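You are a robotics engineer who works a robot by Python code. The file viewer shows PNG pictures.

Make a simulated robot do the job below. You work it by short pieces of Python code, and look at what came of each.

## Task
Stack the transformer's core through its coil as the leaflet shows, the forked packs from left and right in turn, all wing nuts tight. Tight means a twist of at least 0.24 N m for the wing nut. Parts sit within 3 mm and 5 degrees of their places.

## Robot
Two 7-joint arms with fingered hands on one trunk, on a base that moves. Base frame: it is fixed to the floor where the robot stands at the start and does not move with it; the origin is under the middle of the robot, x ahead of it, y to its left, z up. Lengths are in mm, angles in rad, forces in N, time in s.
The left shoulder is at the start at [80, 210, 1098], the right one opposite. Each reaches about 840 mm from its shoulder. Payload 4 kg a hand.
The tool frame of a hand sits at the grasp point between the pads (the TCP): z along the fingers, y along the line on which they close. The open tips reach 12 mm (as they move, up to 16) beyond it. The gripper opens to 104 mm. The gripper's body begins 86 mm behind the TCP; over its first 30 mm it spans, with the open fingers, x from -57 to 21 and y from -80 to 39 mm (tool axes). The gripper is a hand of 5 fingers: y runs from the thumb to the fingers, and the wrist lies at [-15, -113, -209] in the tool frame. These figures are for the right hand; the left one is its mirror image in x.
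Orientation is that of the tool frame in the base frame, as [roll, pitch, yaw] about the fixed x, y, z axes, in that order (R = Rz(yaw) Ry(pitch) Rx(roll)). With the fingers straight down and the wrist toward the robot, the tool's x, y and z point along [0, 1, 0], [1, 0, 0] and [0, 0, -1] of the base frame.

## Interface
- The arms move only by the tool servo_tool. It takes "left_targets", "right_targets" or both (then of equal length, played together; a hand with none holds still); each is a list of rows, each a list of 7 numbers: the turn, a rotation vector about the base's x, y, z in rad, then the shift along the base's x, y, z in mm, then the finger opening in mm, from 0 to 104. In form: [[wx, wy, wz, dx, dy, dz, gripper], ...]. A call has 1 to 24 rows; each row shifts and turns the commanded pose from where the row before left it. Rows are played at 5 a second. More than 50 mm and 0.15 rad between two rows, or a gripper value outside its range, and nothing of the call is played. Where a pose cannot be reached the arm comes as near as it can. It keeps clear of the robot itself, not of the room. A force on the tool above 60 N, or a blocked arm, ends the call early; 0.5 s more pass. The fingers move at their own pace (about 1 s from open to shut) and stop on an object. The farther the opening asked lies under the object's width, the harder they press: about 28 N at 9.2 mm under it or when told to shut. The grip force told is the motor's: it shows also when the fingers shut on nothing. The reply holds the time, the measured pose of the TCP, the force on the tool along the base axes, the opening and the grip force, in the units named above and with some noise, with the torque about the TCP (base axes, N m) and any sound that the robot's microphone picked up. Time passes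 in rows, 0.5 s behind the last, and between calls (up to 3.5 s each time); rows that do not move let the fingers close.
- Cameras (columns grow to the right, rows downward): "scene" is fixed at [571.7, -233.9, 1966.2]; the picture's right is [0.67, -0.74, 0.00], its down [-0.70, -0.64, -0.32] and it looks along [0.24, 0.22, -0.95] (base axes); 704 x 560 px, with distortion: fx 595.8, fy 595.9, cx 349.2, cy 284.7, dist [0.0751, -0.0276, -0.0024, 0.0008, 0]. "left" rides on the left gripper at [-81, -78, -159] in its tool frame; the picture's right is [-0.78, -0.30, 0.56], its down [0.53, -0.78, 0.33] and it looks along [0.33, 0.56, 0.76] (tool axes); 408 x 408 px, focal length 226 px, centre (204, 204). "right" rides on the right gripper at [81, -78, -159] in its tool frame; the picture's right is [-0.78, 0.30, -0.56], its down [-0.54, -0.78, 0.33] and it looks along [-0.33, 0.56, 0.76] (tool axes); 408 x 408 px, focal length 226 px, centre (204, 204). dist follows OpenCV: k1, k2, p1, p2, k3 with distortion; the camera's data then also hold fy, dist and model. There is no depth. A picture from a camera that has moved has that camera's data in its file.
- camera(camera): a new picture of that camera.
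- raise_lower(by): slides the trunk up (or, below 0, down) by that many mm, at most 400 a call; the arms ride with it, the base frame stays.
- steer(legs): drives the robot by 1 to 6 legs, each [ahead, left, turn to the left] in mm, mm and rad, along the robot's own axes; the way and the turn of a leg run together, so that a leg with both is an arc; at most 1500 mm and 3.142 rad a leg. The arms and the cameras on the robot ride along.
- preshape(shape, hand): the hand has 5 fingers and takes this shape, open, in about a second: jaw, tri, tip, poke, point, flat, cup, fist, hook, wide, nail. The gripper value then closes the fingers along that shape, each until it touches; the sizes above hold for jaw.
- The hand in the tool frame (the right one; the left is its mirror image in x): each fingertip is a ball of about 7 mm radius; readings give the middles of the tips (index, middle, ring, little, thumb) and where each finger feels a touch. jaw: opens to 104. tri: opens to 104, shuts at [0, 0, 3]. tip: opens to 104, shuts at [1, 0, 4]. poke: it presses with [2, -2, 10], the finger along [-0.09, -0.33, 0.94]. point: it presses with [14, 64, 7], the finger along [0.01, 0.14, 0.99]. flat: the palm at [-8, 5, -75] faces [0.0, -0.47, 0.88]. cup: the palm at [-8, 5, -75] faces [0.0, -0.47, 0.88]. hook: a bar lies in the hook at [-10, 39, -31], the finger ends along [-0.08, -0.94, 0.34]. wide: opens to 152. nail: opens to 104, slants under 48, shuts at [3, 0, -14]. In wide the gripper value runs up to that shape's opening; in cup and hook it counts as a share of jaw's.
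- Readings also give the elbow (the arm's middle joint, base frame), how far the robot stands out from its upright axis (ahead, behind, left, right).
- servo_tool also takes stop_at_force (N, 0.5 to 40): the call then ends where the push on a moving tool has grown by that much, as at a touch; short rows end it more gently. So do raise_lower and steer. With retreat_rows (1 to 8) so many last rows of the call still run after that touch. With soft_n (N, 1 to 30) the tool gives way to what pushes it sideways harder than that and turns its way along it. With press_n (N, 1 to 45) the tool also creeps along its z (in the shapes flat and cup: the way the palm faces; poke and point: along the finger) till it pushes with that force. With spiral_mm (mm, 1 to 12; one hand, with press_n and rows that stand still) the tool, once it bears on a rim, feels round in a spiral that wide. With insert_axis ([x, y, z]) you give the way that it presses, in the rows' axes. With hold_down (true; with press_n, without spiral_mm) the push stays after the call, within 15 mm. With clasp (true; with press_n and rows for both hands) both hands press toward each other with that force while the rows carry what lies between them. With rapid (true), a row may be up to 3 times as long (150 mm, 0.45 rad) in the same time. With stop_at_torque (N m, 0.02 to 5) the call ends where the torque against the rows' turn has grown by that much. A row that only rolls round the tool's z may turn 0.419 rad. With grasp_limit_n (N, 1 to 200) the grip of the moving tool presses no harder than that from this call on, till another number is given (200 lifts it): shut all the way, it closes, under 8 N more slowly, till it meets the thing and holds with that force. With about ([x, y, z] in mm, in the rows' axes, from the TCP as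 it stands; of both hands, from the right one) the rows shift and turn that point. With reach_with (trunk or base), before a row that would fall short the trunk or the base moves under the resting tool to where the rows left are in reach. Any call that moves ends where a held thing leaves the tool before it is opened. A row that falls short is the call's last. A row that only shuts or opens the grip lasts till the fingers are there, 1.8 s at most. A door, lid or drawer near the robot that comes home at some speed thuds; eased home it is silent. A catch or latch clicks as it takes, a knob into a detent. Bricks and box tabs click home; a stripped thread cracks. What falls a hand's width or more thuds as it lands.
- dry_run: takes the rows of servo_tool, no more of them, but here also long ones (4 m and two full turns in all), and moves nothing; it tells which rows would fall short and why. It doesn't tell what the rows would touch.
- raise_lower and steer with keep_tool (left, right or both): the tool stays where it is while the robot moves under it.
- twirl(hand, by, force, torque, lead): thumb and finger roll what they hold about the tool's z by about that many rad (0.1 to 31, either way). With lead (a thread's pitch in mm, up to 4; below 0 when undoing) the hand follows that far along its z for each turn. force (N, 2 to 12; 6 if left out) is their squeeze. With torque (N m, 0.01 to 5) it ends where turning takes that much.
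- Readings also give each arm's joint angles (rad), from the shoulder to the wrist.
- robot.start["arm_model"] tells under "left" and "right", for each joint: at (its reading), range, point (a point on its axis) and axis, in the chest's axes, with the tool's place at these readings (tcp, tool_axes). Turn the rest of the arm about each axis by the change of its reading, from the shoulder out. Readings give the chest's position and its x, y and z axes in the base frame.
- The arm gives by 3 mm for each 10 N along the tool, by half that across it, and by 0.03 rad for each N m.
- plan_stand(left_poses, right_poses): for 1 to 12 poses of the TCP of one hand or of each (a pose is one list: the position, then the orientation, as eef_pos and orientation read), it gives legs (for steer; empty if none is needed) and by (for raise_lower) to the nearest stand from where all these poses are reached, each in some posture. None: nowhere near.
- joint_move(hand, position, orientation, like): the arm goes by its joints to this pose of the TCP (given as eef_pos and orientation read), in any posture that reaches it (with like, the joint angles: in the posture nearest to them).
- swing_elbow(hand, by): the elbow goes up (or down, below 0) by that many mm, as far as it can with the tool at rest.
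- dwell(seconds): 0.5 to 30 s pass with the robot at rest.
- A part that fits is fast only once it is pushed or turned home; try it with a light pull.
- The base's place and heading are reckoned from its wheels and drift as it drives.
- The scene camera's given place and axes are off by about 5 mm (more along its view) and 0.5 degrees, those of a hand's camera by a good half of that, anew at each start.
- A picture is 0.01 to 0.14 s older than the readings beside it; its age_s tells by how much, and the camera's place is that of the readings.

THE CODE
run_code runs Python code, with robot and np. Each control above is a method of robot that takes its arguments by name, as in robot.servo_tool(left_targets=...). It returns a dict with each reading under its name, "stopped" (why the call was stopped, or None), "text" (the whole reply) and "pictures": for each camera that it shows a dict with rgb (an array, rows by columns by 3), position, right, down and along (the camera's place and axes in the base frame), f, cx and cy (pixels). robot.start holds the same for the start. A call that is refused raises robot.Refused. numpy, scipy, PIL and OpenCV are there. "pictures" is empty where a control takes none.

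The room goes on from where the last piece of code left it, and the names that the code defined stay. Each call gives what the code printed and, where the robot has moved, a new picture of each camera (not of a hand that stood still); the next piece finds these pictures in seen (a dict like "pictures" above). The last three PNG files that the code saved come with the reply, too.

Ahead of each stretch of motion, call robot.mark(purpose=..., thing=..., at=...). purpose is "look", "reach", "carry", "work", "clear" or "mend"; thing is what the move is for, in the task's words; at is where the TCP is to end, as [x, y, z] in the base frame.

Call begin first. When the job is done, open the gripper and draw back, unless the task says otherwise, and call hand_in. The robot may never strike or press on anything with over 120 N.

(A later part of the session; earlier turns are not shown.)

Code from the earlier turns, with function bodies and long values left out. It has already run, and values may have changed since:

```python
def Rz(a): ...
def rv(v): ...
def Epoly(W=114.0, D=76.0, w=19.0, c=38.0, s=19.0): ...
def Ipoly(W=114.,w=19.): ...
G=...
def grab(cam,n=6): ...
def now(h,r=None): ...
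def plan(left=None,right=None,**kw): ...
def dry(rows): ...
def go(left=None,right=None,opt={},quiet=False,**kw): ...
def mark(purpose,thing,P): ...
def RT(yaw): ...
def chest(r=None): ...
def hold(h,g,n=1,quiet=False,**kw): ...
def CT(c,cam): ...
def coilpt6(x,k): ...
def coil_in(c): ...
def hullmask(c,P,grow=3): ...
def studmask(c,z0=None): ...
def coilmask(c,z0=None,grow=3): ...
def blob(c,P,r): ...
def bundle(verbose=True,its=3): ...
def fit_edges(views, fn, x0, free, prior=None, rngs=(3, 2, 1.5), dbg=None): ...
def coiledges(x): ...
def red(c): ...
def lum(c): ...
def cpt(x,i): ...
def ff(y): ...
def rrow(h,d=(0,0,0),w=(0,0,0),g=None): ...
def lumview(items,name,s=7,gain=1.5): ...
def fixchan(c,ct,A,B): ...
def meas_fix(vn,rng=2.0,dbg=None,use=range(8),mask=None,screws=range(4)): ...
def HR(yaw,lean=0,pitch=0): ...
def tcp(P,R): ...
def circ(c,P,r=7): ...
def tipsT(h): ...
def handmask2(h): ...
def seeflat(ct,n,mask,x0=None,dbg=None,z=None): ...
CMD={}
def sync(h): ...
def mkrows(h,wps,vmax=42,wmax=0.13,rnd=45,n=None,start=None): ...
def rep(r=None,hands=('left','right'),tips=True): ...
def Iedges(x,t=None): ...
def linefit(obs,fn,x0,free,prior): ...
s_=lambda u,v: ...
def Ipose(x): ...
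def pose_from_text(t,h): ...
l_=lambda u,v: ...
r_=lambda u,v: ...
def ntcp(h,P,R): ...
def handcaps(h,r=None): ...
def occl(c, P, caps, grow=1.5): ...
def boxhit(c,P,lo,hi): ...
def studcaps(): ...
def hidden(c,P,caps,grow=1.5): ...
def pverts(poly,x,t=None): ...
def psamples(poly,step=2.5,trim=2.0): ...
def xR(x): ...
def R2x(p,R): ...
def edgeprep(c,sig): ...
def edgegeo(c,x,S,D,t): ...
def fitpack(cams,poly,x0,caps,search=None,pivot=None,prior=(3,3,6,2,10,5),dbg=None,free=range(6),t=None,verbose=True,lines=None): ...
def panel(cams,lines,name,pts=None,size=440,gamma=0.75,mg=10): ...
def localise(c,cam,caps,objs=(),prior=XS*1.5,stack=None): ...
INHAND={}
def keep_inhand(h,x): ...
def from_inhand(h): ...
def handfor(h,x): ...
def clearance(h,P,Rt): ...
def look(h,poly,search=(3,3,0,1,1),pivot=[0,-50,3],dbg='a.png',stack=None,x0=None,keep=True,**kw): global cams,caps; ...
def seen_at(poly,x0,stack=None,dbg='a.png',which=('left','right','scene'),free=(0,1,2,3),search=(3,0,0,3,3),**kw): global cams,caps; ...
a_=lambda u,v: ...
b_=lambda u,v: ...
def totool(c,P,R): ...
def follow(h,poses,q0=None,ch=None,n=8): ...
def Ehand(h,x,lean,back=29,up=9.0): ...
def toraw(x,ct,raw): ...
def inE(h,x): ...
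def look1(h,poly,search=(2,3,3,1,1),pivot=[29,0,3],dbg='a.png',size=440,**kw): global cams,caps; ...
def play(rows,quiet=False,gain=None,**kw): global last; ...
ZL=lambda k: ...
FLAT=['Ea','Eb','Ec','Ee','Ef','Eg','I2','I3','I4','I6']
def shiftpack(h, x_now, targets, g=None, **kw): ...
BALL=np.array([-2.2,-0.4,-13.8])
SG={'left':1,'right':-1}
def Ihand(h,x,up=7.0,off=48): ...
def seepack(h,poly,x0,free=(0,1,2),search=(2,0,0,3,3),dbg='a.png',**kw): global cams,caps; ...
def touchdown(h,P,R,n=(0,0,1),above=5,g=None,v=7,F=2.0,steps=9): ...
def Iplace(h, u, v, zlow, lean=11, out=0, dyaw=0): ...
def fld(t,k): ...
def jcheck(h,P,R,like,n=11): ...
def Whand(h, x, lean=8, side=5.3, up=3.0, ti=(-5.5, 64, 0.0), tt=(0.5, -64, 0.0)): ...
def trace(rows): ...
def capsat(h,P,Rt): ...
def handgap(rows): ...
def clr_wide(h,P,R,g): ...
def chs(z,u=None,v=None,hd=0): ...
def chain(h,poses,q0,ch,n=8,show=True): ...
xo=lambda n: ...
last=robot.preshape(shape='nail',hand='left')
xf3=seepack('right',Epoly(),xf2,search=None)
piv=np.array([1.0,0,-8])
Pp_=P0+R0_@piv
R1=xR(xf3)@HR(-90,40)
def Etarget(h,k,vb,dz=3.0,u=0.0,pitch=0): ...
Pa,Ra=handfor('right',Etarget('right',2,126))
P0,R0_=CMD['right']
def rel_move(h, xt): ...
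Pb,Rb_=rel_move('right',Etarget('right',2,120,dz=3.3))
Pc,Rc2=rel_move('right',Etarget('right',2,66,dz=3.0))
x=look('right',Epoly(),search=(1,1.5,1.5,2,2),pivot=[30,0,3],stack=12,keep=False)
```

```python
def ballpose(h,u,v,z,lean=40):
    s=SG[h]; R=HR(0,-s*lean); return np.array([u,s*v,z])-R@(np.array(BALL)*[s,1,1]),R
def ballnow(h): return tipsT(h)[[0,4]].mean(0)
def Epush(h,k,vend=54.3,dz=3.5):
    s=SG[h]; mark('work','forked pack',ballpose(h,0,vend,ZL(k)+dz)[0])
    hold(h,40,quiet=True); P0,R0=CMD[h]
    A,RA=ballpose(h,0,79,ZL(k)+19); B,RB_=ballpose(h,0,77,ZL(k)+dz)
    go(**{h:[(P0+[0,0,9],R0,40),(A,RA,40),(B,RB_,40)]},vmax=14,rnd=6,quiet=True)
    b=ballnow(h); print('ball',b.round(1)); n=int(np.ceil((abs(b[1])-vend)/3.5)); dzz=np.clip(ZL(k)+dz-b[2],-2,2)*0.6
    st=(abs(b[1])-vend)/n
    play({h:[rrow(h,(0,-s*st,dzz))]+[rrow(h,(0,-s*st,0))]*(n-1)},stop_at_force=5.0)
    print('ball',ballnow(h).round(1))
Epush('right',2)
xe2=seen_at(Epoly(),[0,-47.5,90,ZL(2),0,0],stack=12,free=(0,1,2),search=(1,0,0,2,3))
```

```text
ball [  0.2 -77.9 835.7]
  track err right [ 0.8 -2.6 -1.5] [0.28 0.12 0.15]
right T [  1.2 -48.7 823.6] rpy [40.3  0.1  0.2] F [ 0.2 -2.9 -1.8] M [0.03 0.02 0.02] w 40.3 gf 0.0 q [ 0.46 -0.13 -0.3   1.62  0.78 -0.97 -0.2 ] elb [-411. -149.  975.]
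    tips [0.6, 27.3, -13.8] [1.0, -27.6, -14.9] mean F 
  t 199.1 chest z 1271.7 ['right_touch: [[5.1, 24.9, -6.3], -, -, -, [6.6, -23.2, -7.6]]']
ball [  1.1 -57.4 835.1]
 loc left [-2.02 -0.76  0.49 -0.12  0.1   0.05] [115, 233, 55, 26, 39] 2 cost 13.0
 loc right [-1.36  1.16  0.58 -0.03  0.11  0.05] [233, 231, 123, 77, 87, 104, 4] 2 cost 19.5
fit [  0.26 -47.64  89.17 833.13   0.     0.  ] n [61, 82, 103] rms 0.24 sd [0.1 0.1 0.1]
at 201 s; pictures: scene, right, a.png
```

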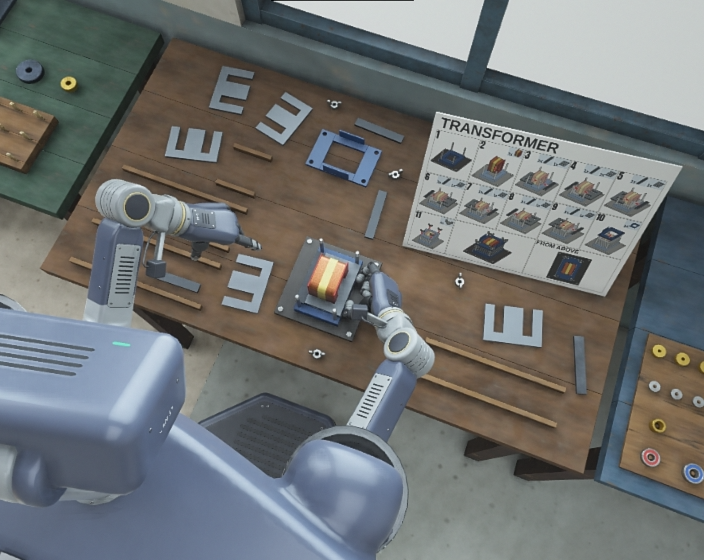

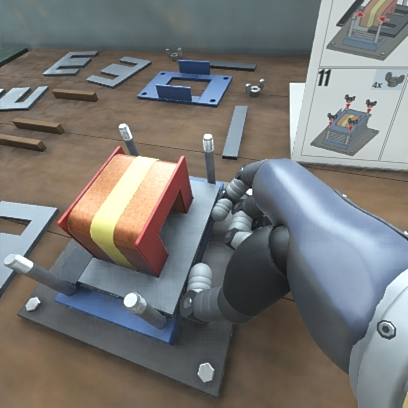

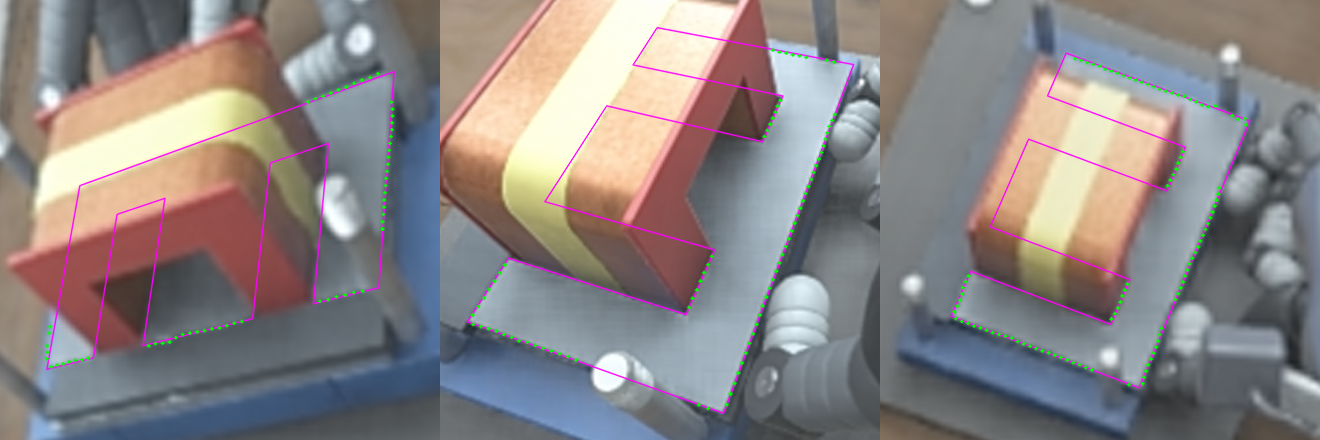

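```python
FLAT=[n for n in FLAT if n!='Ef']
xe=xo('Ee'); x6=xo('I6'); x6[2]-=180
for z in (1310,1335,1360):
    ch=chs(z); print('chest',z)
    Pq,Rq=Ehand('left',xe,16)
    chain('left',[(now('left')[0]+[0,0,z-1272],now('left')[1]),([-45,160,860],HR(-130,-12)),(Pq+[0,0,20],Rq),(Pq,Rq),(Pq+[0,0,42],Rq),([-40,175,850],HR(-95,-18)),([-10,130,850],HR(-30,-40)),([0,92,843],HR(0,-47))],last['left_joint angles'],ch)
    Pq,Rq=Ihand('right',x6,off=0)
    chain('right',[([0,-100,900],HR(0,40)),([20,-300,900],HR(-30,15)),(Pq,Rq),([-67,-420,812],HR(-80)),([-67,-420,820],HR(8,8)),([0,-50,845],HR(0,8))],last['right_joint angles'],ch)
```

```text
chest 1310
   [-34. 189. 953.] [ 0.42  0.14 -0.26  1.9   0.65 -1.73 -1.  ] err 0 mg 0.27 elb [-334.  260. 1009.]
   [-45 160 860] [ 0.22  0.55 -0.53  1.09  0.81 -2.   -1.84] err 0 mg 0.01 elb [-218.  286. 1043.]
   [-49. 151. 816.] [-0.01  0.69 -0.81  0.79  0.72 -1.99 -2.35] err 0 mg 0.0 elb [-174.  257. 1067.]
   [-49. 151. 796.] [-0.04  0.69 -0.81  0.7   0.72 -1.92 -2.38] err 0 mg 0.02 elb [-172.  252. 1069.]
   [-49. 151. 838.] [ 0.08  0.74 -1.01  0.88  0.91 -2.01 -2.26] err 0 mg 0.0 elb [-160.  278. 1080.]
   [-40 175 850] [ 0.48  0.48 -0.63  1.15  0.95 -1.8  -1.4 ] err 0 mg 0.01 elb [-250.  312. 1035.]
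   [-10 130 850] [ 0.54  0.16 -0.4   1.33  0.99 -1.37 -0.59] err 0 mg 0.25 elb [-332.  267. 1010.]
   [  0  92 843] [ 0.52 -0.14 -0.41  1.5   0.94 -0.89 -0.28] err 0 mg 0.69 elb [-410.  222. 1014.]
   [   0 -100  900] [ 0.52 -0.1  -0.2   1.75  0.79 -1.19 -0.21] err 0 mg 0.82 elb [-397. -154. 1010.]
   [  20 -300  900] [ 0.61  0.02 -0.11  1.81  0.2  -1.16  0.1 ] err 0 mg 0.73 elb [-365. -168. 1006.]
   [  24. -515.  794.] [ 0.64  0.42 -0.02  1.02 -0.47 -0.96  0.85] err 0 mg 0.82 elb [-268. -237. 1023.]
   [ -67 -420  812] [ 0.56  0.01 -0.05  1.55 -0.54 -1.17  1.01] err 0 mg 0.83 elb [-366. -168. 1006.]
   [ -67 -420  820] [ 0.86  0.25  0.24  1.32  0.6  -1.46 -1.22] err 0 mg 0.55 elb [-312. -213. 1010.]
   [  0 -50 845] [ 0.28 -0.11 -0.55  1.73 -0.13 -0.98  0.33] err 0 mg 0.61 elb [-401. -172. 1010.]
chest 1335
   [-34. 189. 978.] [ 0.42  0.14 -0.26  1.9   0.65 -1.73 -1.  ] err 0 mg 0.27 elb [-334.  260. 1034.]
   [-45 160 860] [ 0.21  0.54 -0.53  1.01  0.79 -1.93 -1.89] err 0 mg 0.08 elb [-219.  284. 1068.]
   [-49. 151. 816.] [-0.06  0.69 -0.79  0.68  0.71 -1.91 -2.39] err 0 mg 0.07 elb [-172.  249. 1093.]
   [-49. 151. 796.] [-0.1   0.71 -0.79  0.57  0.71 -1.84 -2.43] err 0 mg 0.11 elb [-168.  241. 1096.]
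   [-49. 151. 838.] [-0.02  0.69 -0.79  0.78  0.7  -1.98 -2.36] err 0 mg 0.02 elb [-174.  256. 1092.]
   [-40 175 850] [ 0.32  0.44 -0.38  1.07  0.8  -1.79 -1.5 ] err 0 mg 0.04 elb [-252.  286. 1054.]
   [-10 130 850] [ 0.31  0.16 -0.13  1.24  0.96 -1.35 -0.68] err 0 mg 0.25 elb [-329.  256. 1034.]
   [  0  92 843] [ 0.25 -0.11 -0.18  1.41  1.02 -0.81 -0.35] err 0 mg 0.71 elb [-407.  235. 1038.]
   [   0 -100  900] [ 0.52 -0.11 -0.2   1.67  0.81 -1.13 -0.28] err 0 mg 0.87 elb [-399. -153. 1035.]
   [  20 -300  900] [ 0.61 -0.01 -0.11  1.74  0.21 -1.07  0.08] err 0 mg 0.8 elb [-371. -164. 1031.]
   [  24. -515.  794.] [ 0.64  0.43 -0.02  0.93 -0.5  -0.88  0.9 ] err 0 mg 0.88 elb [-265. -239. 1049.]
   [ -67 -420  812] [ 0.55  0.01 -0.05  1.47 -0.56 -1.1   1.06] err 0 mg 0.9 elb [-366. -168. 1031.]
   [ -67 -420  820] [ 0.85  0.25  0.25  1.24  0.6  -1.39 -1.27] err 0 mg 0.61 elb [-312. -213. 1035.]
   [  0 -50 845] [ 0.3  -0.12 -0.56  1.66 -0.13 -0.9   0.33] err 0 mg 0.68 elb [-404. -170. 1035.]
chest 1360
   [ -34.  189. 1003.] [ 0.42  0.14 -0.26  1.9   0.65 -1.73 -1.  ] err 0 mg 0.27 elb [-334.  260. 1059.]
   [-45 160 860] [ 0.19  0.54 -0.53  0.92  0.78 -1.86 -1.94] err 0 mg 0.13 elb [-218.  282. 1093.]
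   [-49. 151. 816.] [-0.11  0.71 -0.77  0.54  0.7  -1.82 -2.44] err 0 mg 0.15 elb [-168.  238. 1121.]
   [-49. 151. 796.] [-0.17  0.74 -0.76  0.41  0.72 -1.73 -2.48] err 0 mg 0.2 elb [-162.  226. 1126.]
   [-49. 151. 838.] [-0.07  0.69 -0.78  0.66  0.69 -1.9  -2.4 ] err 0 mg 0.11 elb [-172.  247. 1118.]
   [-40 175 850] [ 0.31  0.44 -0.38  0.98  0.8  -1.72 -1.56] err 0 mg 0.12 elb [-250.  286. 1079.]
   [-10 130 850] [ 0.31  0.17 -0.13  1.14  0.98 -1.3  -0.75] err 0 mg 0.32 elb [-325.  257. 1060.]
   [  0  92 843] [ 0.24 -0.09 -0.18  1.31  1.1  -0.77 -0.44] err 0 mg 0.76 elb [-401.  237. 1062.]
   [   0 -100  900] [ 0.52 -0.11 -0.2   1.59  0.84 -1.08 -0.35] err 0 mg 0.93 elb [-399. -153. 1060.]
   [  20 -300  900] [ 0.61 -0.02 -0.11  1.67  0.22 -0.99  0.06] err 0 mg 0.87 elb [-375. -162. 1057.]
   [  24. -515.  794.] [ 0.64  0.45 -0.02  0.81 -0.54 -0.8   0.96] err 0 mg 0.78 elb [-261. -242. 1076.]
   [ -67 -420  812] [ 0.54  0.02 -0.04  1.38 -0.58 -1.03  1.11] err 0 mg 0.87 elb [-364. -169. 1056.]
   [ -67 -420  820] [ 0.86  0.25  0.26  1.15  0.61 -1.33 -1.33] err 0 mg 0.68 elb [-311. -214. 1060.]
   [  0 -50 845] [ 0.32 -0.12 -0.57  1.57 -0.13 -0.81  0.33] err 0 mg 0.74 elb [-404. -169. 1060.]
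at 201 s; pictures: none, as the robot has not moved
```

```python
mark('clear','forked pack',CMD['right'][0]+[0,-15,75])
play({'right':[rrow('right',(0,-7,1)),rrow('right',(0,-9,3))]},quiet=True)
last=robot.raise_lower(by=73); sync('left'); sync('right'); rep()
Pq,Rq=Ehand('left',xe,16); P6,R6_=Ihand('right',x6,off=0)
PR,RR=CMD['right']
wl=[([-42,170,905],HR(-120,-10),60),(Pq+[0,0,55],HR(-165,-16),42),(Pq+[0,0,22],Rq,42)]
wr=[([12,-260,890],HR(-25,20),34),(P6+[0,25,55],HR(-68),28),(P6+[0,0,22],R6_,28)]
rows=plan(left=wl,right=wr,vmax=42,wmax=0.14)
print(handgap(rows)); print([min(v[0] for v in clearance('left',p,R).values()) for p,R in trace(rows)['left']],clearance('left',Pq,Rq)); dry(rows)
```

```text
left T [-33.8 190.5 985.9] rpy [  0.   -0.1 -60. ] F [-0.1 -0.8  0.3] M [ 0.03 -0.01 -0.02] w 97.5 gf 0.1 q [ 0.4   0.15 -0.26  1.89  0.64 -1.72 -0.99] elb [-337.  261. 1042.]
    tips [0.0, 58.0, 1.2] [-0.2, -59.4, 2.0] mean F 
right T [  1.1 -64.6 900.3] rpy [40.4 -0.1  0. ] F [-0.8 -0.  -0.5] M [-0.01  0.05 -0.03] w 41.3 gf 0.0 q [ 0.49 -0.13 -0.28  1.63  0.8  -1.03 -0.24] elb [-409. -148. 1048.]
    tips [0.6, 27.3, -13.8] [1.0, -27.6, -14.9] mean F 
  t 203.4 chest z 1343.9 []
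[208. 221. 232. 244. 258. 274. 293. 313. 329. 341. 356. 376. 399. 412. 418. 417. 415.]
[99, 99, 99, 97.2, 85.6, 76.1, 69.1, 65.1, 64.3, 66.5, 70.9, 61.3, 48.2, 36.6, 27.8, 26.2, 25.9] {'coil': (38.1, 19), 'stud': (25.9, 19)}
17 rows; dry: every row is in reach
left fingertips at the last pose, as now bent (base frame): [[682.0, 150.0, 818.0], [747.0, 159.0, 862.0], [758.0, 145.0, 866.0], [764.0, 135.0, 868.0], [786.0, 205.0, 818.0]]
right fingertips at the last pose, as now bent (base frame): [[1063.0, -435.0, 831.0], [1037.0, -416.0, 865.0], [1022.0, -424.0, 872.0], [1013.0, -430.0, 879.0], [1030.0, -391.0, 832.0]]
at 204 s; pictures: scene, right, left
```

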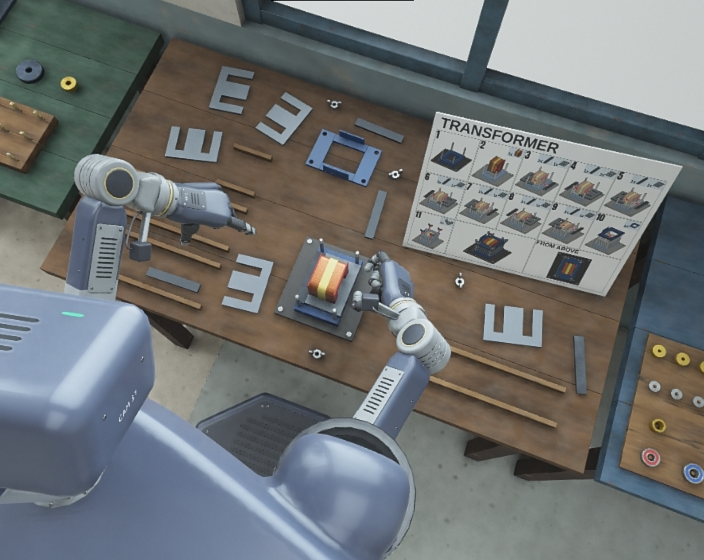

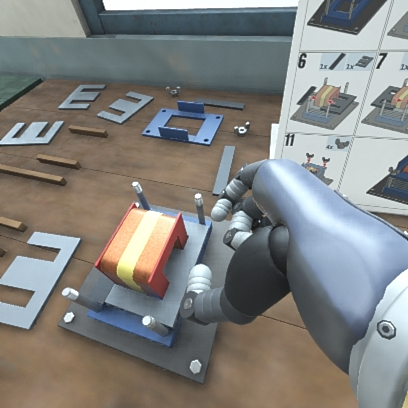

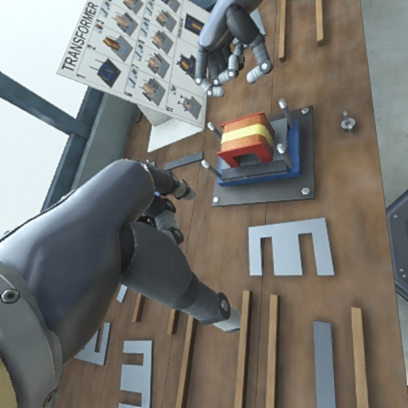

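```python
mark('reach','straight pack and forked pack of layer 3',P6)
play(rows)
x6n=seepack('right',Ipoly(),x6,dbg='a.png'); xen=seepack('left',Epoly(),xe,dbg='b.png')
```

```text
track err left [-0.8 -1.   1.2] [0.07 0.32 0.14]
  track err right [-0.4  0.2  1. ] [ 0.01  0.3  -0.07]
left T [-50.3 149.9 819.3] rpy [ -16.1   -0.3 -173.6] F [ 0.1 -0.3  0.3] M [-0.   -0.01  0.03] w 42.2 gf 0.0 q [-0.1   0.71 -0.78  0.61  0.71 -1.88 -2.41] elb [-172.  246. 1106.]
    tips [-1.2, 29.0, -13.9] [-1.7, -29.4, -15.5] mean F 
right T [  23.2 -515.2  816.7] rpy [ -0.3   0.1 -73.7] F [-0.2 -0.8  0.2] M [-0.01  0.01  0.02] w 28.0 gf 0.1 q [ 0.65  0.44 -0.04  0.93 -0.48 -0.91  0.89] elb [-266. -239. 1062.]
    tips [1.7, 21.0, -13.1] [1.7, -21.6, -15.0] mean F 
  t 208.2 chest z 1344.9 []
fit [  24.95 -517.12  -73.82  801.22    0.      0.  ] n [51] rms 0.12 sd [0.2 0.1 0.2]
  diff [-0.8 -2.9 -0.2  0.   0.   0. ]
fit [-43.12 119.42  96.21 801.22   0.     0.  ] n [151] rms 0.36 sd [0.2 0.1 0.2]
  diff [ 2.5 -1.2 -0.1  0.   0.   0. ]
at 208 s; pictures: scene, right, left, a.png, b.png
```

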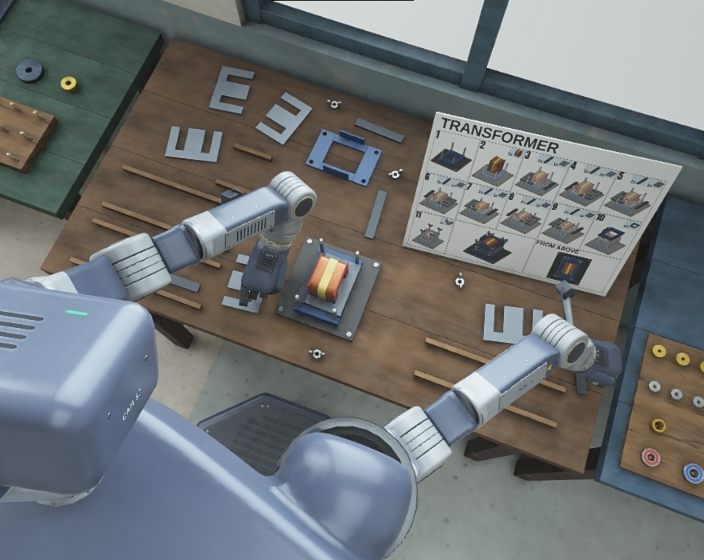

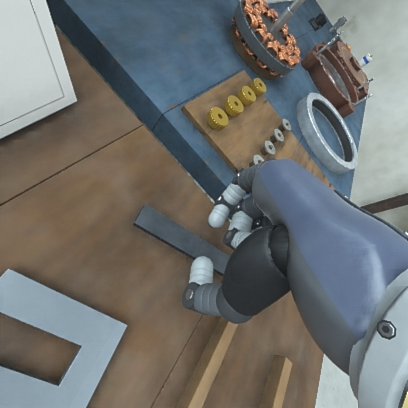

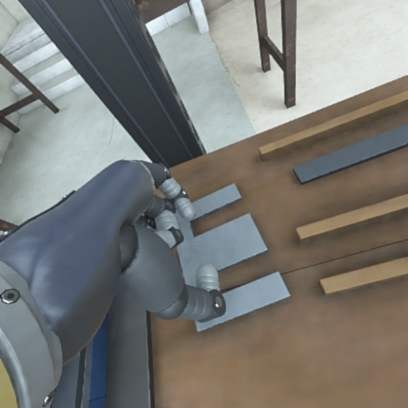

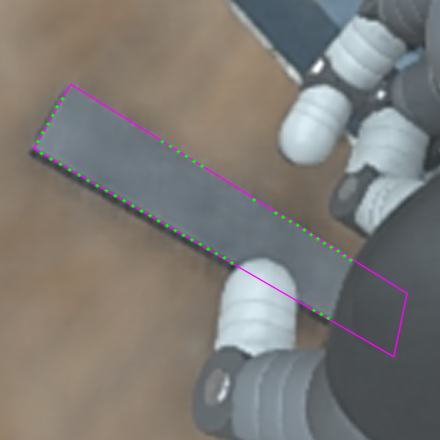

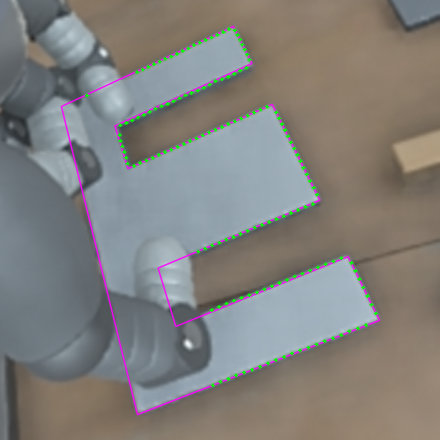

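```python
cl_col=CT(grab('left',4),'left')
def Esink(h,x,lean,back=28.7):
    P,R=Ehand(h,x,lean,back=back)
    go(**{h:[(P+[0,0,5.5],R,42)]},vmax=7,quiet=True)
    print('tips',inE(h,x)); t=np.array(inE(h,x)).mean(0); d=xR(x)@[back-t[0],-t[1],0]; d=np.clip(d,-1.5,1.5)*0.6
    play({h:[rrow(h,(d[0],d[1],-1.2))]+[rrow(h,(0,0,-1.2))]*7},stop_at_force=2.0,quiet=True)
    print('tips',inE(h,x),last['stopped'],last.get(h+'_touch'))
    return bool(last['stopped'])
def Epinch(h,x):
    play({h:[rrow(h,g=37)]*2},press_n=3,insert_axis=[0,0,-1],grasp_limit_n=6,quiet=True)
    play({h:[rrow(h,g=20)]},press_n=3,insert_axis=[0,0,-1],grasp_limit_n=7)
    print('tips',inE(h,x)); keep_inhand(h,x)
mark('reach','forked pack',Ehand('left',xen,16)[0])
if Esink('left',xen,16): Epinch('left',xen)
```

```text
tips [[28.0, 29.8, 14.9], [27.8, -28.6, 16.3]]
tips [[24.7, 29.4, 10.3], [24.6, -29.0, 11.8]] stopped in row 6 (left hand): the force on the tool changed by as much as was asked; the commanded pose now lies on the row's line, as far along as the tool got [None, None, None, None, [-0.2, -36.6, -9.1]]
left T [-46.1 147.6 795.8] rpy [ -15.6   -0.3 -174. ] F [-1.2 -1.6  2.3] M [-0.01  0.    0.04] w 33.8 gf 5.6 q [-0.17  0.75 -0.76  0.44  0.73 -1.78 -2.47] elb [-166.  233. 1112.]
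    tips [-2.7, 23.9, -14.6] [-1.8, -24.9, -14.9] mean F 
  t 213.0 chest z 1344.9 ['left_touch: [[0.2, 18.9, -8.9], -, -, -, [2.8, -23.8, -7.7]]']
tips [[27.0, 23.8, 9.5], [25.9, -25.0, 9.3]]
at 213 s; pictures: scene, left
```

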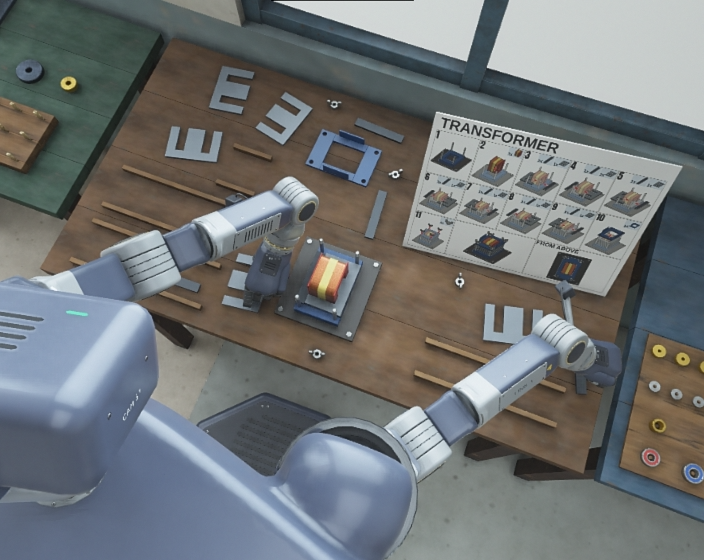

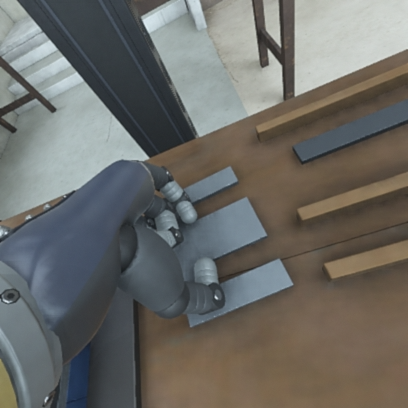

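```python
xen2=seepack('left',Epoly(),xen,search=(1,0,0,2,2)); print(inE('left',xen2))
```

```text
fit [-40.   119.9   96.41 801.22   0.     0.  ] n [137] rms 0.39 sd [0.1 0.1 0.1]
  diff [3.1 0.5 0.2 0.  0.  0. ]
[[27.0, 26.8, 9.5], [25.7, -22.0, 9.3]]
at 213 s; pictures: a.png
```

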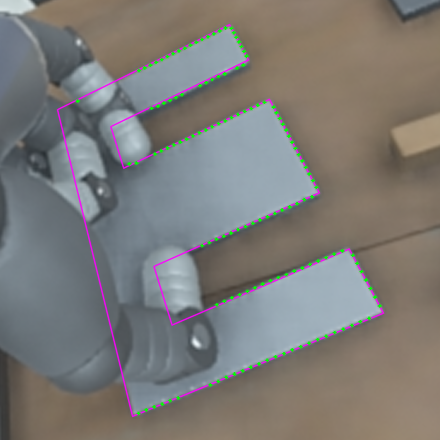

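```python
f=xR(xen)[:,0]
play({'left':[rrow('left',(0,0,2.2),g=39),rrow('left',f*2.3,g=39),rrow('left',f*2.2,g=39)]},quiet=True)
print(inE('left',xen))
play({'left':[rrow('left',g=37)]*3},press_n=3,insert_axis=[0,0,-1],grasp_limit_n=6,quiet=True)
print(inE('left',xen),last.get('left_touch'))
play({'left':[rrow('left',g=20)]},press_n=3,insert_axis=[0,0,-1],grasp_limit_n=7)
xen2=seepack('left',Epoly(),xen,search=(1,0,0,3,2),free=(0,1,2,3)); print(inE('left',xen2))
```

```text
[[32.7, 28.6, 9.2], [31.6, -25.3, 9.7]]
[[30.0, 26.4, 9.6], [29.7, -25.6, 10.4]] [None, None, None, None, [1.0, -38.4, -10.9]]
left T [-46.7 151.4 796.5] rpy [ -15.8   -0.  -174. ] F [ 0.1 -0.1  4.4] M [-0.   -0.12  0.01] w 33.1 gf 7.1 q [-0.15  0.74 -0.77  0.46  0.72 -1.78 -2.47] elb [-167.  234. 1113.]
    tips [-1.6, 23.0, -13.8] [-2.5, -24.9, -15.1] mean F 
  t 216.0 chest z 1344.9 ['left_touch: [[1.5, 19.0, -9.6], -, -, -, [1.7, -22.4, -7.9]]']
fit [-41.93 119.36  96.5  800.22   0.     0.  ] n [124] rms 0.26 sd [0.2 0.1 0.1 0.3]
  diff [ 1.2 -0.1  0.3 -1.   0.   0. ]
[[30.4, 24.2, 10.0], [30.4, -23.7, 11.5]]
at 216 s; pictures: scene, left, a.png
```

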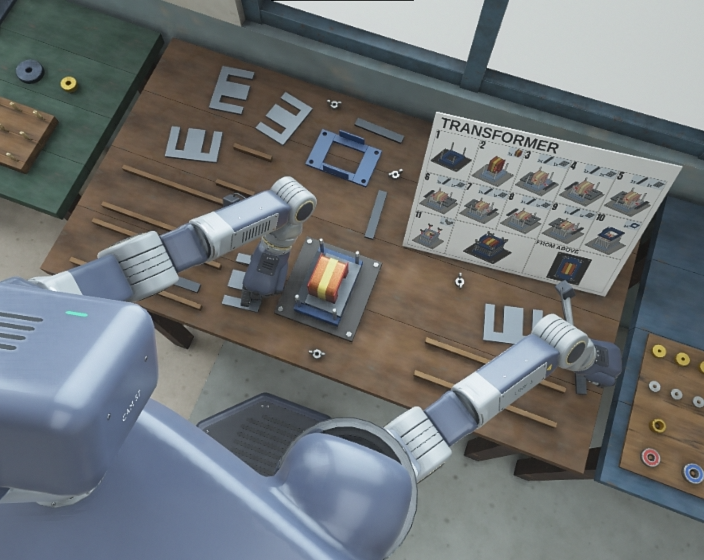

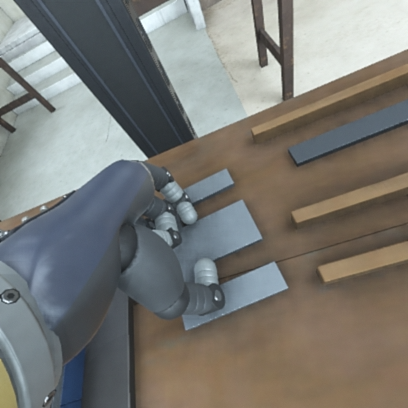

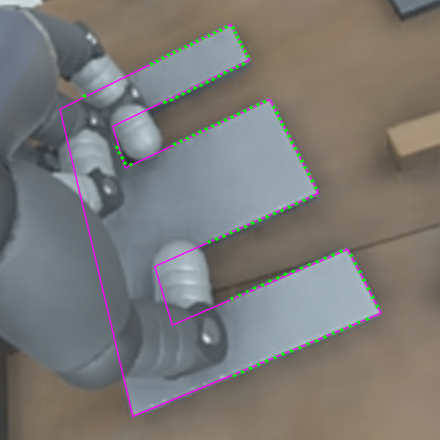

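```python
keep_inhand('left',xen2); mark('carry','forked pack',[0,31,842])
P0,R0_=CMD['left']
go(left=[(P0+[0,0,42],R0_,20)],vmax=8,opt=dict(grasp_limit_n=16))
def Epivot(h,rel):
    # predicted in-hand pose after the pack has swung to the knuckle
    p,R=INHAND[h]; s=SG[h]; cur_=np.degrees(np.arctan2(R[2,0],abs(R[0,0]))); piv=np.array([2.0*s,0,-7.5])
    Q=rv(R[:,1]*np.radians(rel-cur_)); INHAND[h]=(piv+Q@(p-piv),Q@R)
def rel(h): R=INHAND[h][1]; return round(float(np.degrees(np.arctan2(R[2,0],abs(R[0,0])))),1)
Epivot('left',46)
x=look1('left',Epoly(),search=(2,1.5,7.5,1,1),pivot=[30,0,3]); print(rel('left'))
```

```text
left T [-47.3 152.6 834.6] rpy [ -15.8   -0.1 -174.1] F [-0.1 -0.1  0. ] M [0.03 0.02 0.  ] w 16.2 gf 12.9 q [-0.07  0.7  -0.77  0.68  0.7  -1.93 -2.4 ] elb [-173.  251. 1104.]
    tips [-2.9, 13.3, -15.7] [-1.7, -14.6, -16.7] mean F 
  t 218.2 chest z 1344.9 ['stopped in row 8 (left hand): the held thing left the tool; the commanded pose is now the measured one']
fit [-38.21 125.97  99.16 856.65  -1.03  37.5 ] n [45] rms 0.17 sd [0.5 2.  1.  1.4 1.7 2.6]
  was [-42.8 122.9  96.4 853.    0.1  30.2]
53.4
at 218 s; pictures: scene, left, a.png
```

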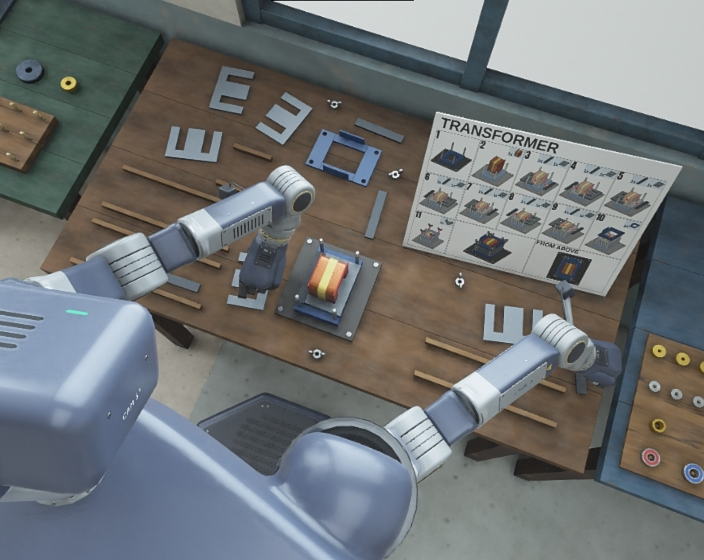

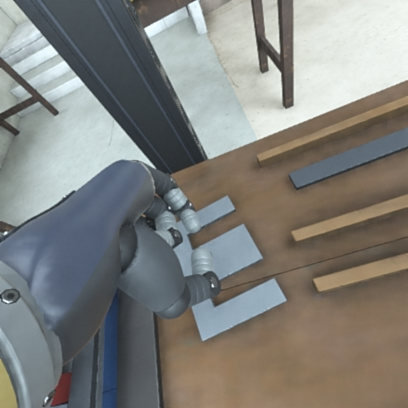

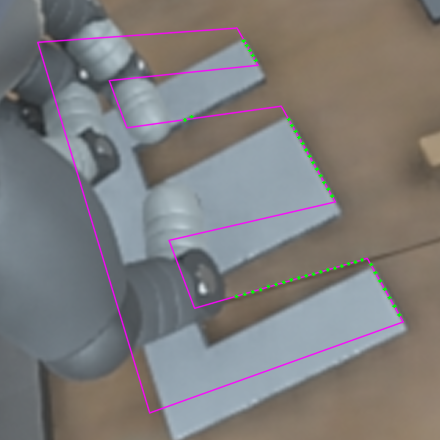

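```python
xen3=seepack('left',Epoly(),[-42,119.5,96.4,G['zt'],0,0],search=(6,0,0,8,8)); print(inE('left',xen3))
```

```text
fit [-34.48 114.7   99.73 801.22   0.     0.  ] n [155] rms 0.23 sd [0.1 0.1 0.1]
  diff [ 7.5 -4.8  3.3  0.   0.   0. ]
[[38.9, 19.6, 49.3], [35.6, -8.1, 49.9]]
at 218 s; pictures: a.png
```

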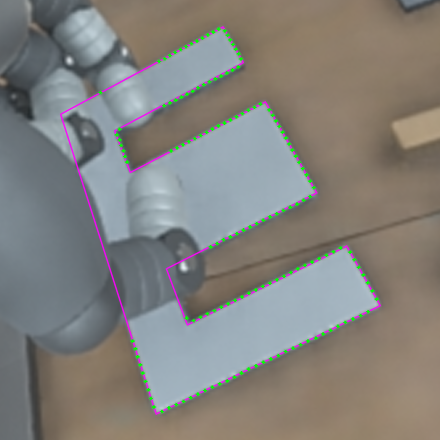

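```python
P,R=Ehand('left',xen3,13,back=36.5)
chain('left',[now('left'),(P,R)],last['left_joint angles'],chest())
mark('mend','forked pack',P)
go(left=[(P+[0,0,20],R,42),(P+[0,0,6],R,42)],vmax=12,quiet=True)
x=seepack('left',Epoly(),xen3,search=(1,0,0,2,2)); t=np.array(inE('left',x)); print(t)
d=xR(x)@[36.5-t[:,0].mean(),-t[:,1].mean(),0]; d=np.clip(d,-2,2)*0.6
play({'left':[rrow('left',(d[0],d[1],-1.2))]+[rrow('left',(0,0,-1.2))]*8},stop_at_force=2.0,quiet=True)
print(inE('left',x),last['stopped'],last.get('left_touch'))
if last['stopped']: Epinch('left',x)
xen4=seepack('left',Epoly(),x,search=(1,0,0,2,2),free=(0,1,2,3)); print(inE('left',xen4))
```

```text
[-47. 153. 835.] [-0.04  0.68 -0.78  0.73  0.68 -1.95 -2.4 ] err 0 mg 0.06 elb [-173.  251. 1101.]
   [-41. 151. 796.] [-0.09  0.72 -0.74  0.52  0.72 -1.79 -2.46] err 0 mg 0.08 elb [-166.  242. 1106.]
fit [-33.8  115.41  99.86 801.22   0.     0.  ] n [121] rms 0.38 sd [0.2 0.1 0.1]
  diff [0.7 0.7 0.1 0.  0.  0. ]
[[ 35.3  29.7  14.9]
 [ 35.  -26.7  16.6]]
[[34.7, 28.7, 7.7], [34.3, -27.7, 9.6]] stopped in row 7 (left hand): the force on the tool changed by as much as was asked; the commanded pose now lies on the row's line, as far along as the tool got [None, None, None, None, [0.4, -36.2, -9.2]]
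left T [-39.4 152.1 796.9] rpy [ -12.9    0.1 -170.4] F [-0.7 -1.2  3.4] M [ 0.01 -0.03  0.  ] w 33.1 gf 7.7 q [-0.12  0.74 -0.73  0.46  0.73 -1.76 -2.48] elb [-170.  240. 1110.]
    tips [-2.6, 24.1, -13.6] [-1.6, -24.9, -15.0] mean F 
  t 223.7 chest z 1344.9 ['left_touch: [[1.0, 18.9, -9.5], -, -, -, [1.8, -19.9, -6.9]]']
tips [[36.7, 23.3, 9.5], [35.2, -25.7, 10.7]]
fit [-32.19 115.73  99.84 800.67   0.     0.  ] n [111] rms 0.24 sd [0.2 0.1 0.2 0.3]
  diff [ 1.6  0.3 -0.  -0.5  0.   0. ]
[[36.7, 25.0, 10.0], [35.2, -24.0, 11.3]]
at 224 s; pictures: scene, left, a.png
```

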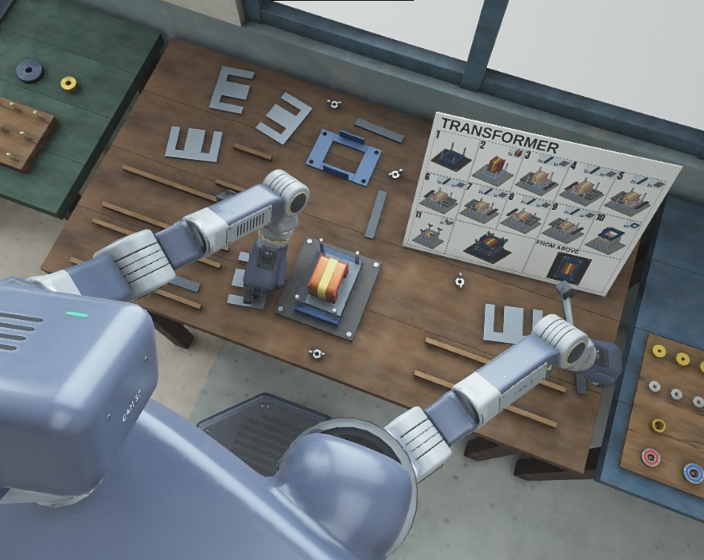

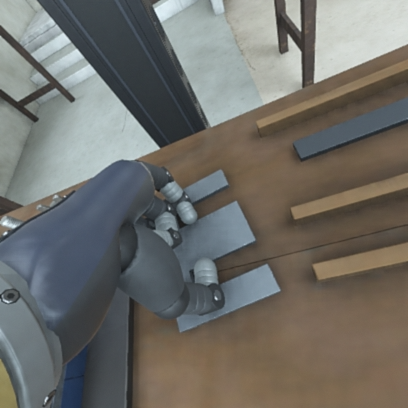

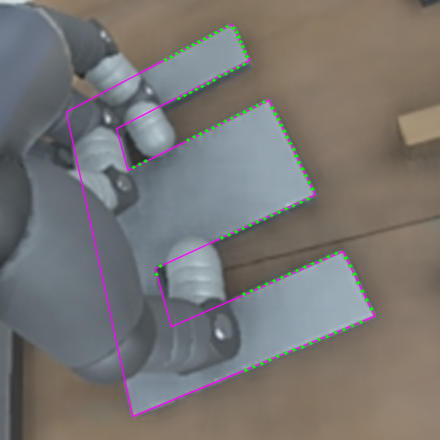

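```python
keep_inhand('left',xen4); mark('carry','forked pack',[0,150,800])
P0,R0_=CMD['left']
go(left=[(P0+[0,2,22],R0_,20)],vmax=7,opt=dict(grasp_limit_n=17))
x=look1('left',Epoly(),search=(2,1.5,12,1,1),pivot=[34,0,3]); print(rel('left'))
```

```text
track err left [-1.4  0.2 -1.3] [ 0.06  0.01 -0.  ]
left T [-40.8 154.3 817.6] rpy [ -12.9    0.1 -170.4] F [ 0.8  0.  -2.7] M [ 0.09 -0.01 -0.07] w 30.8 gf 16.6 q [-0.06  0.71 -0.74  0.6   0.71 -1.85 -2.44] elb [-175.  251. 1103.]
    tips [-1.5, 22.7, -12.5] [-2.2, -23.9, -14.0] mean F 
  t 225.2 chest z 1344.9 ['left_touch: [[2.5, 19.4, -7.0], -, -, -, [1.7, -17.9, -7.2]]']
fit [-32.4  120.53 101.05 831.87   0.07  23.78] n [134] rms 0.33 sd [0.2 0.4 0.2 0.9 0.5 0.8]
  was [-33.6 117.9  99.8 821.3  -0.   -0.1]
36.7
at 225 s; pictures: scene, left, a.png
```

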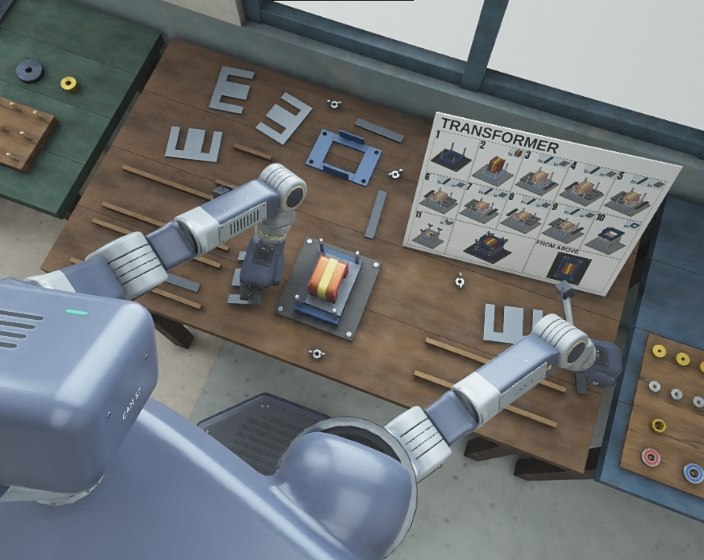

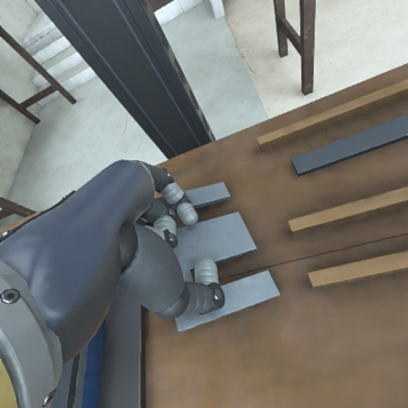

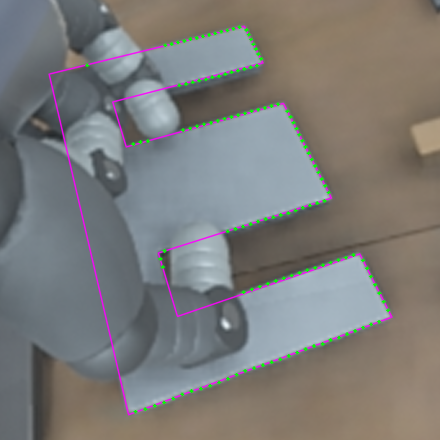

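```python
def grip_info(h,x=None):
    x=from_inhand(h) if x is None else x; P,R=now(h); o=np.array([x[0],x[1],x[3]]); RE_=xR(x)
    print('tips',inE(h,x),'touch',[None if t is None else (RE_.T@(P+R@np.array(t)-o)).round(1).tolist() for t in (last.get(h+'_touch') or [])])
grip_info('left',x)
x=look1('left',Epoly(),search=None); grip_info('left',x)
```

```text
tips [[31.8, 24.5, 12.0], [30.3, -22.1, 13.3]] touch [[31.8, 21.3, 5.2], None, None, None, [31.4, -16.1, 5.6]]
fit [-32.38 120.55 101.05 831.97   0.05  23.82] n [134] rms 0.27 sd [0.2 0.3 0.2 0.8 0.4 0.7]
  was [-32.4 120.5 101.  831.9   0.1  23.8]
tips [[31.8, 24.5, 11.9], [30.3, -22.1, 13.2]] touch [[31.8, 21.3, 5.1], None, None, None, [31.4, -16.0, 5.5]]
at 225 s; pictures: a.png
```

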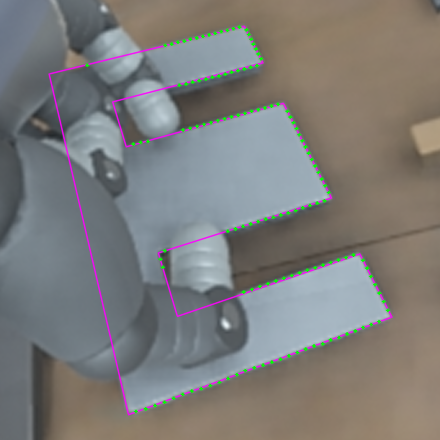

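```python
p,R=INHAND['right']
for t in ([-2.8,18.4,-6.4],[-1.4,-19.8,-6.7],[1.6,22.8,-13.4],[2.1,-25.3,-14.8],[-17.5,23.9,-25.4]): print((R.T@(np.array(t)-p)).round(1))
# turn about the pack's middle
P0,R0_=CMD['left']; xc=from_inhand('left'); cen=xR(xc)@[38,0,0]+[xc[0],xc[1],xc[3]]; print(cen)
wl=[]; tot=270-xc[2]
for f in (0.25,0.5,0.75,1.0):
    Q=Rz(np.radians(tot*f)); c_=cen+f*np.array([30,0,0]); c_[1]=153+3*f+(6 if f==0.75 else 0); c_[2]=cen[2]-17*f
    wl.append((c_+Q@(P0-cen),Q@R0_,20))
rows=plan(left=wl,vmax=20,wmax=0.13); tr=trace(rows)['left']; p,R=INHAND['left']
for P_,R_ in tr[::2]:
    V=(np.array([[0,57,0],[0,-57,0],[76,57,0],[76,-57,0]])@R.T+p)@R_.T+P_; print(V[:,:2].round(0).tolist(),min(v[0] for v in clearance('left',P_,R_).values()))
chain('left',[(P0,R0_)]+[w[:2] for w in wl],last['left_joint angles'],chest()); dry(rows)
```

```text
[ 27.7 -18.1   3.7]
[28.2 20.1  5. ]
[ 25.4 -22.5  11.7]
[24.5 25.6 13. ]
[  3.8 -23.7   5.3]
[-39.04117823 154.66893705 816.61810705]
[[-85.0, 107.0], [26.0, 135.0], [-102.0, 175.0], [9.0, 202.0]] 31.4
[[-70.0, 98.0], [31.0, 150.0], [-102.0, 159.0], [-1.0, 211.0]] 34.9
[[-52.0, 90.0], [33.0, 166.0], [-99.0, 142.0], [-14.0, 218.0]] 44.2
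[[-33.0, 88.0], [30.0, 183.0], [-91.0, 126.0], [-28.0, 221.0]] 50.5
[[-14.0, 90.0], [23.0, 197.0], [-79.0, 112.0], [-42.0, 220.0]] 54.1
[[5.0, 96.0], [13.0, 209.0], [-64.0, 101.0], [-56.0, 215.0]] 58.1
[[21.0, 107.0], [1.0, 219.0], [-47.0, 94.0], [-68.0, 206.0]] 65.7
[[35.0, 121.0], [-13.0, 225.0], [-28.0, 92.0], [-76.0, 195.0]] 72.2
[[45.0, 139.0], [-28.0, 226.0], [-9.0, 94.0], [-81.0, 182.0]] 79.6
[[51.0, 155.0], [-42.0, 222.0], [10.0, 99.0], [-82.0, 166.0]] 84.2
[[52.0, 171.0], [-54.0, 212.0], [27.0, 106.0], [-79.0, 147.0]] 91.9
[[50.0, 185.0], [-63.0, 198.0], [41.0, 116.0], [-72.0, 129.0]] 99
[[47.0, 191.0], [-67.0, 191.0], [47.0, 121.0], [-67.0, 121.0]] 91.9
   [-40. 154. 818.] [-0.03  0.69 -0.74  0.65  0.7  -1.87 -2.43] err 0 mg 0.14 elb [-171.  252. 1102.]
   [-32. 153. 814.] [ 0.12  0.61 -0.52  0.72  0.8  -1.74 -1.98] err 0 mg 0.15 elb [-198.  273. 1086.]
   [-24. 153. 810.] [ 0.28  0.37 -0.35  1.01  0.79 -1.53 -1.5 ] err 0 mg 0.29 elb [-268.  276. 1057.]
   [-16. 161. 806.] [ 0.34  0.07 -0.24  1.32  0.7  -1.17 -1.01] err 0 mg 0.51 elb [-351.  249. 1043.]
   [ -8. 156. 801.] [ 0.32 -0.16 -0.35  1.5   0.22 -0.7  -0.07] err 0 mg 0.89 elb [-416.  229. 1050.]
25 rows; dry: every row is in reach
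left fingertips at the last pose, as now bent (base frame): [[791.0, 206.0, 814.0], [761.0, 217.0, 856.0], [753.0, 233.0, 859.0], [746.0, 244.0, 861.0], [747.0, 190.0, 815.0]]
at 225 s; pictures: scene
```

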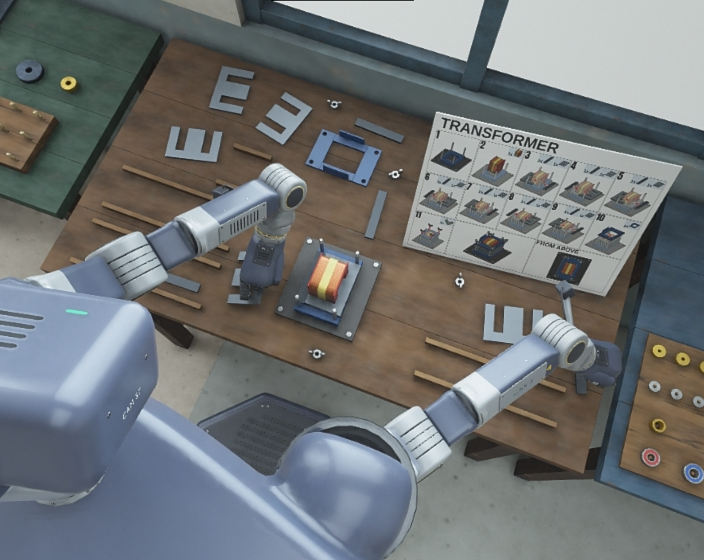

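```python
wl=[]
for f in (0.25,0.5,0.75,1.0):
    Q=Rz(np.radians(tot*f)); c_=cen+f*np.array([30,0,0]); c_[1]=153+3*f+(2 if f==0.75 else 0)-(4 if f==1 else 0); c_[2]=cen[2]-(17*f if f<1 else 18.5)
    wl.append((c_+Q@(P0-cen),Q@R0_,20))
go(left=wl,vmax=20,wmax=0.13)
xen5=seepack('left',Epoly(),[-9,189,-90,G['zt'],0,2],search=(4,0,3,4,4),free=range(6),pivot=[76,0,0]); grip_info('left',xen5)
```

```text
track err left [ 0.5  0.3 -0.7] [-0.11  0.01  0.25]
left T [-15.6 157.2 805.9] rpy [-12.9   0.1 -46.1] F [1.  0.3 0.3] M [ 0.02 -0.01 -0.02] w 13.0 gf 14.1 q [ 0.29  0.1  -0.22  1.29  0.7  -1.18 -1.01] elb [-348.  255. 1040.]
    tips [-3.8, 11.1, -15.7] [-2.9, -12.7, -17.4] mean F 
  t 229.9 chest z 1344.4 ['stopped in row 7 (left hand): the held thing left the tool; the commanded pose is now the measured one']
fit [ -8.67 193.25 -92.74 799.88   1.08  -0.  ] n [14] rms 0.3 sd [1.3 0.6 0.7 2.2 2.2 1.4]
  diff [ 0.3  4.2 -2.7 -1.3  1.1 -2. ]
tips [[44.1, 3.2, 22.1], [26.9, -13.2, 23.9]] touch []
at 230 s; pictures: scene, left, a.png
```

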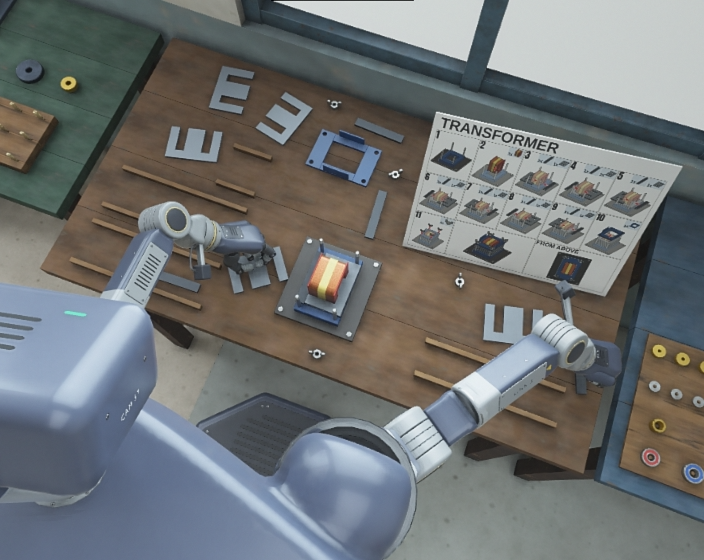

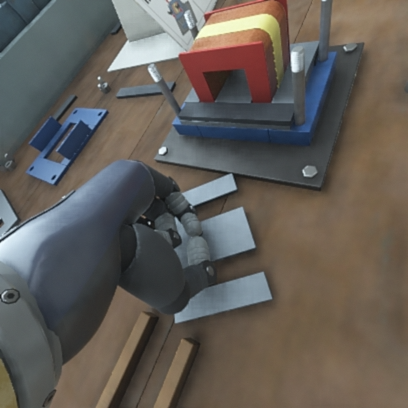

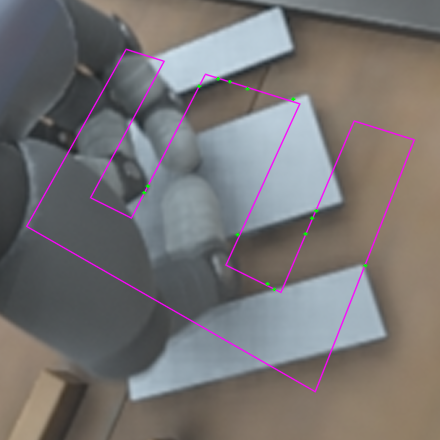

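```python
best=None
x0=np.array([4,183,-143,G['zt'],0,0])
caps=handcaps('left')+handcaps('right')+studcaps(); cams=[CT(grab('left',4),'left'),CT(grab('scene',4),'scene')]
x=fitpack(cams,Epoly(),x0,caps,search=(14,0,0,10,10),pivot=[38,0,0],free=(0,1,2),dbg='a.png'); xen5=x; grip_info('left',x)
```

```text
fit [  14.59  175.41 -143.33  801.22    0.      0.  ] n [93, 143] rms 0.3 sd [0.2 0.2 0.2]
tips [[33.9, 7.7, 20.8], [35.6, -16.1, 22.3]] touch []
at 230 s; pictures: a.png
```

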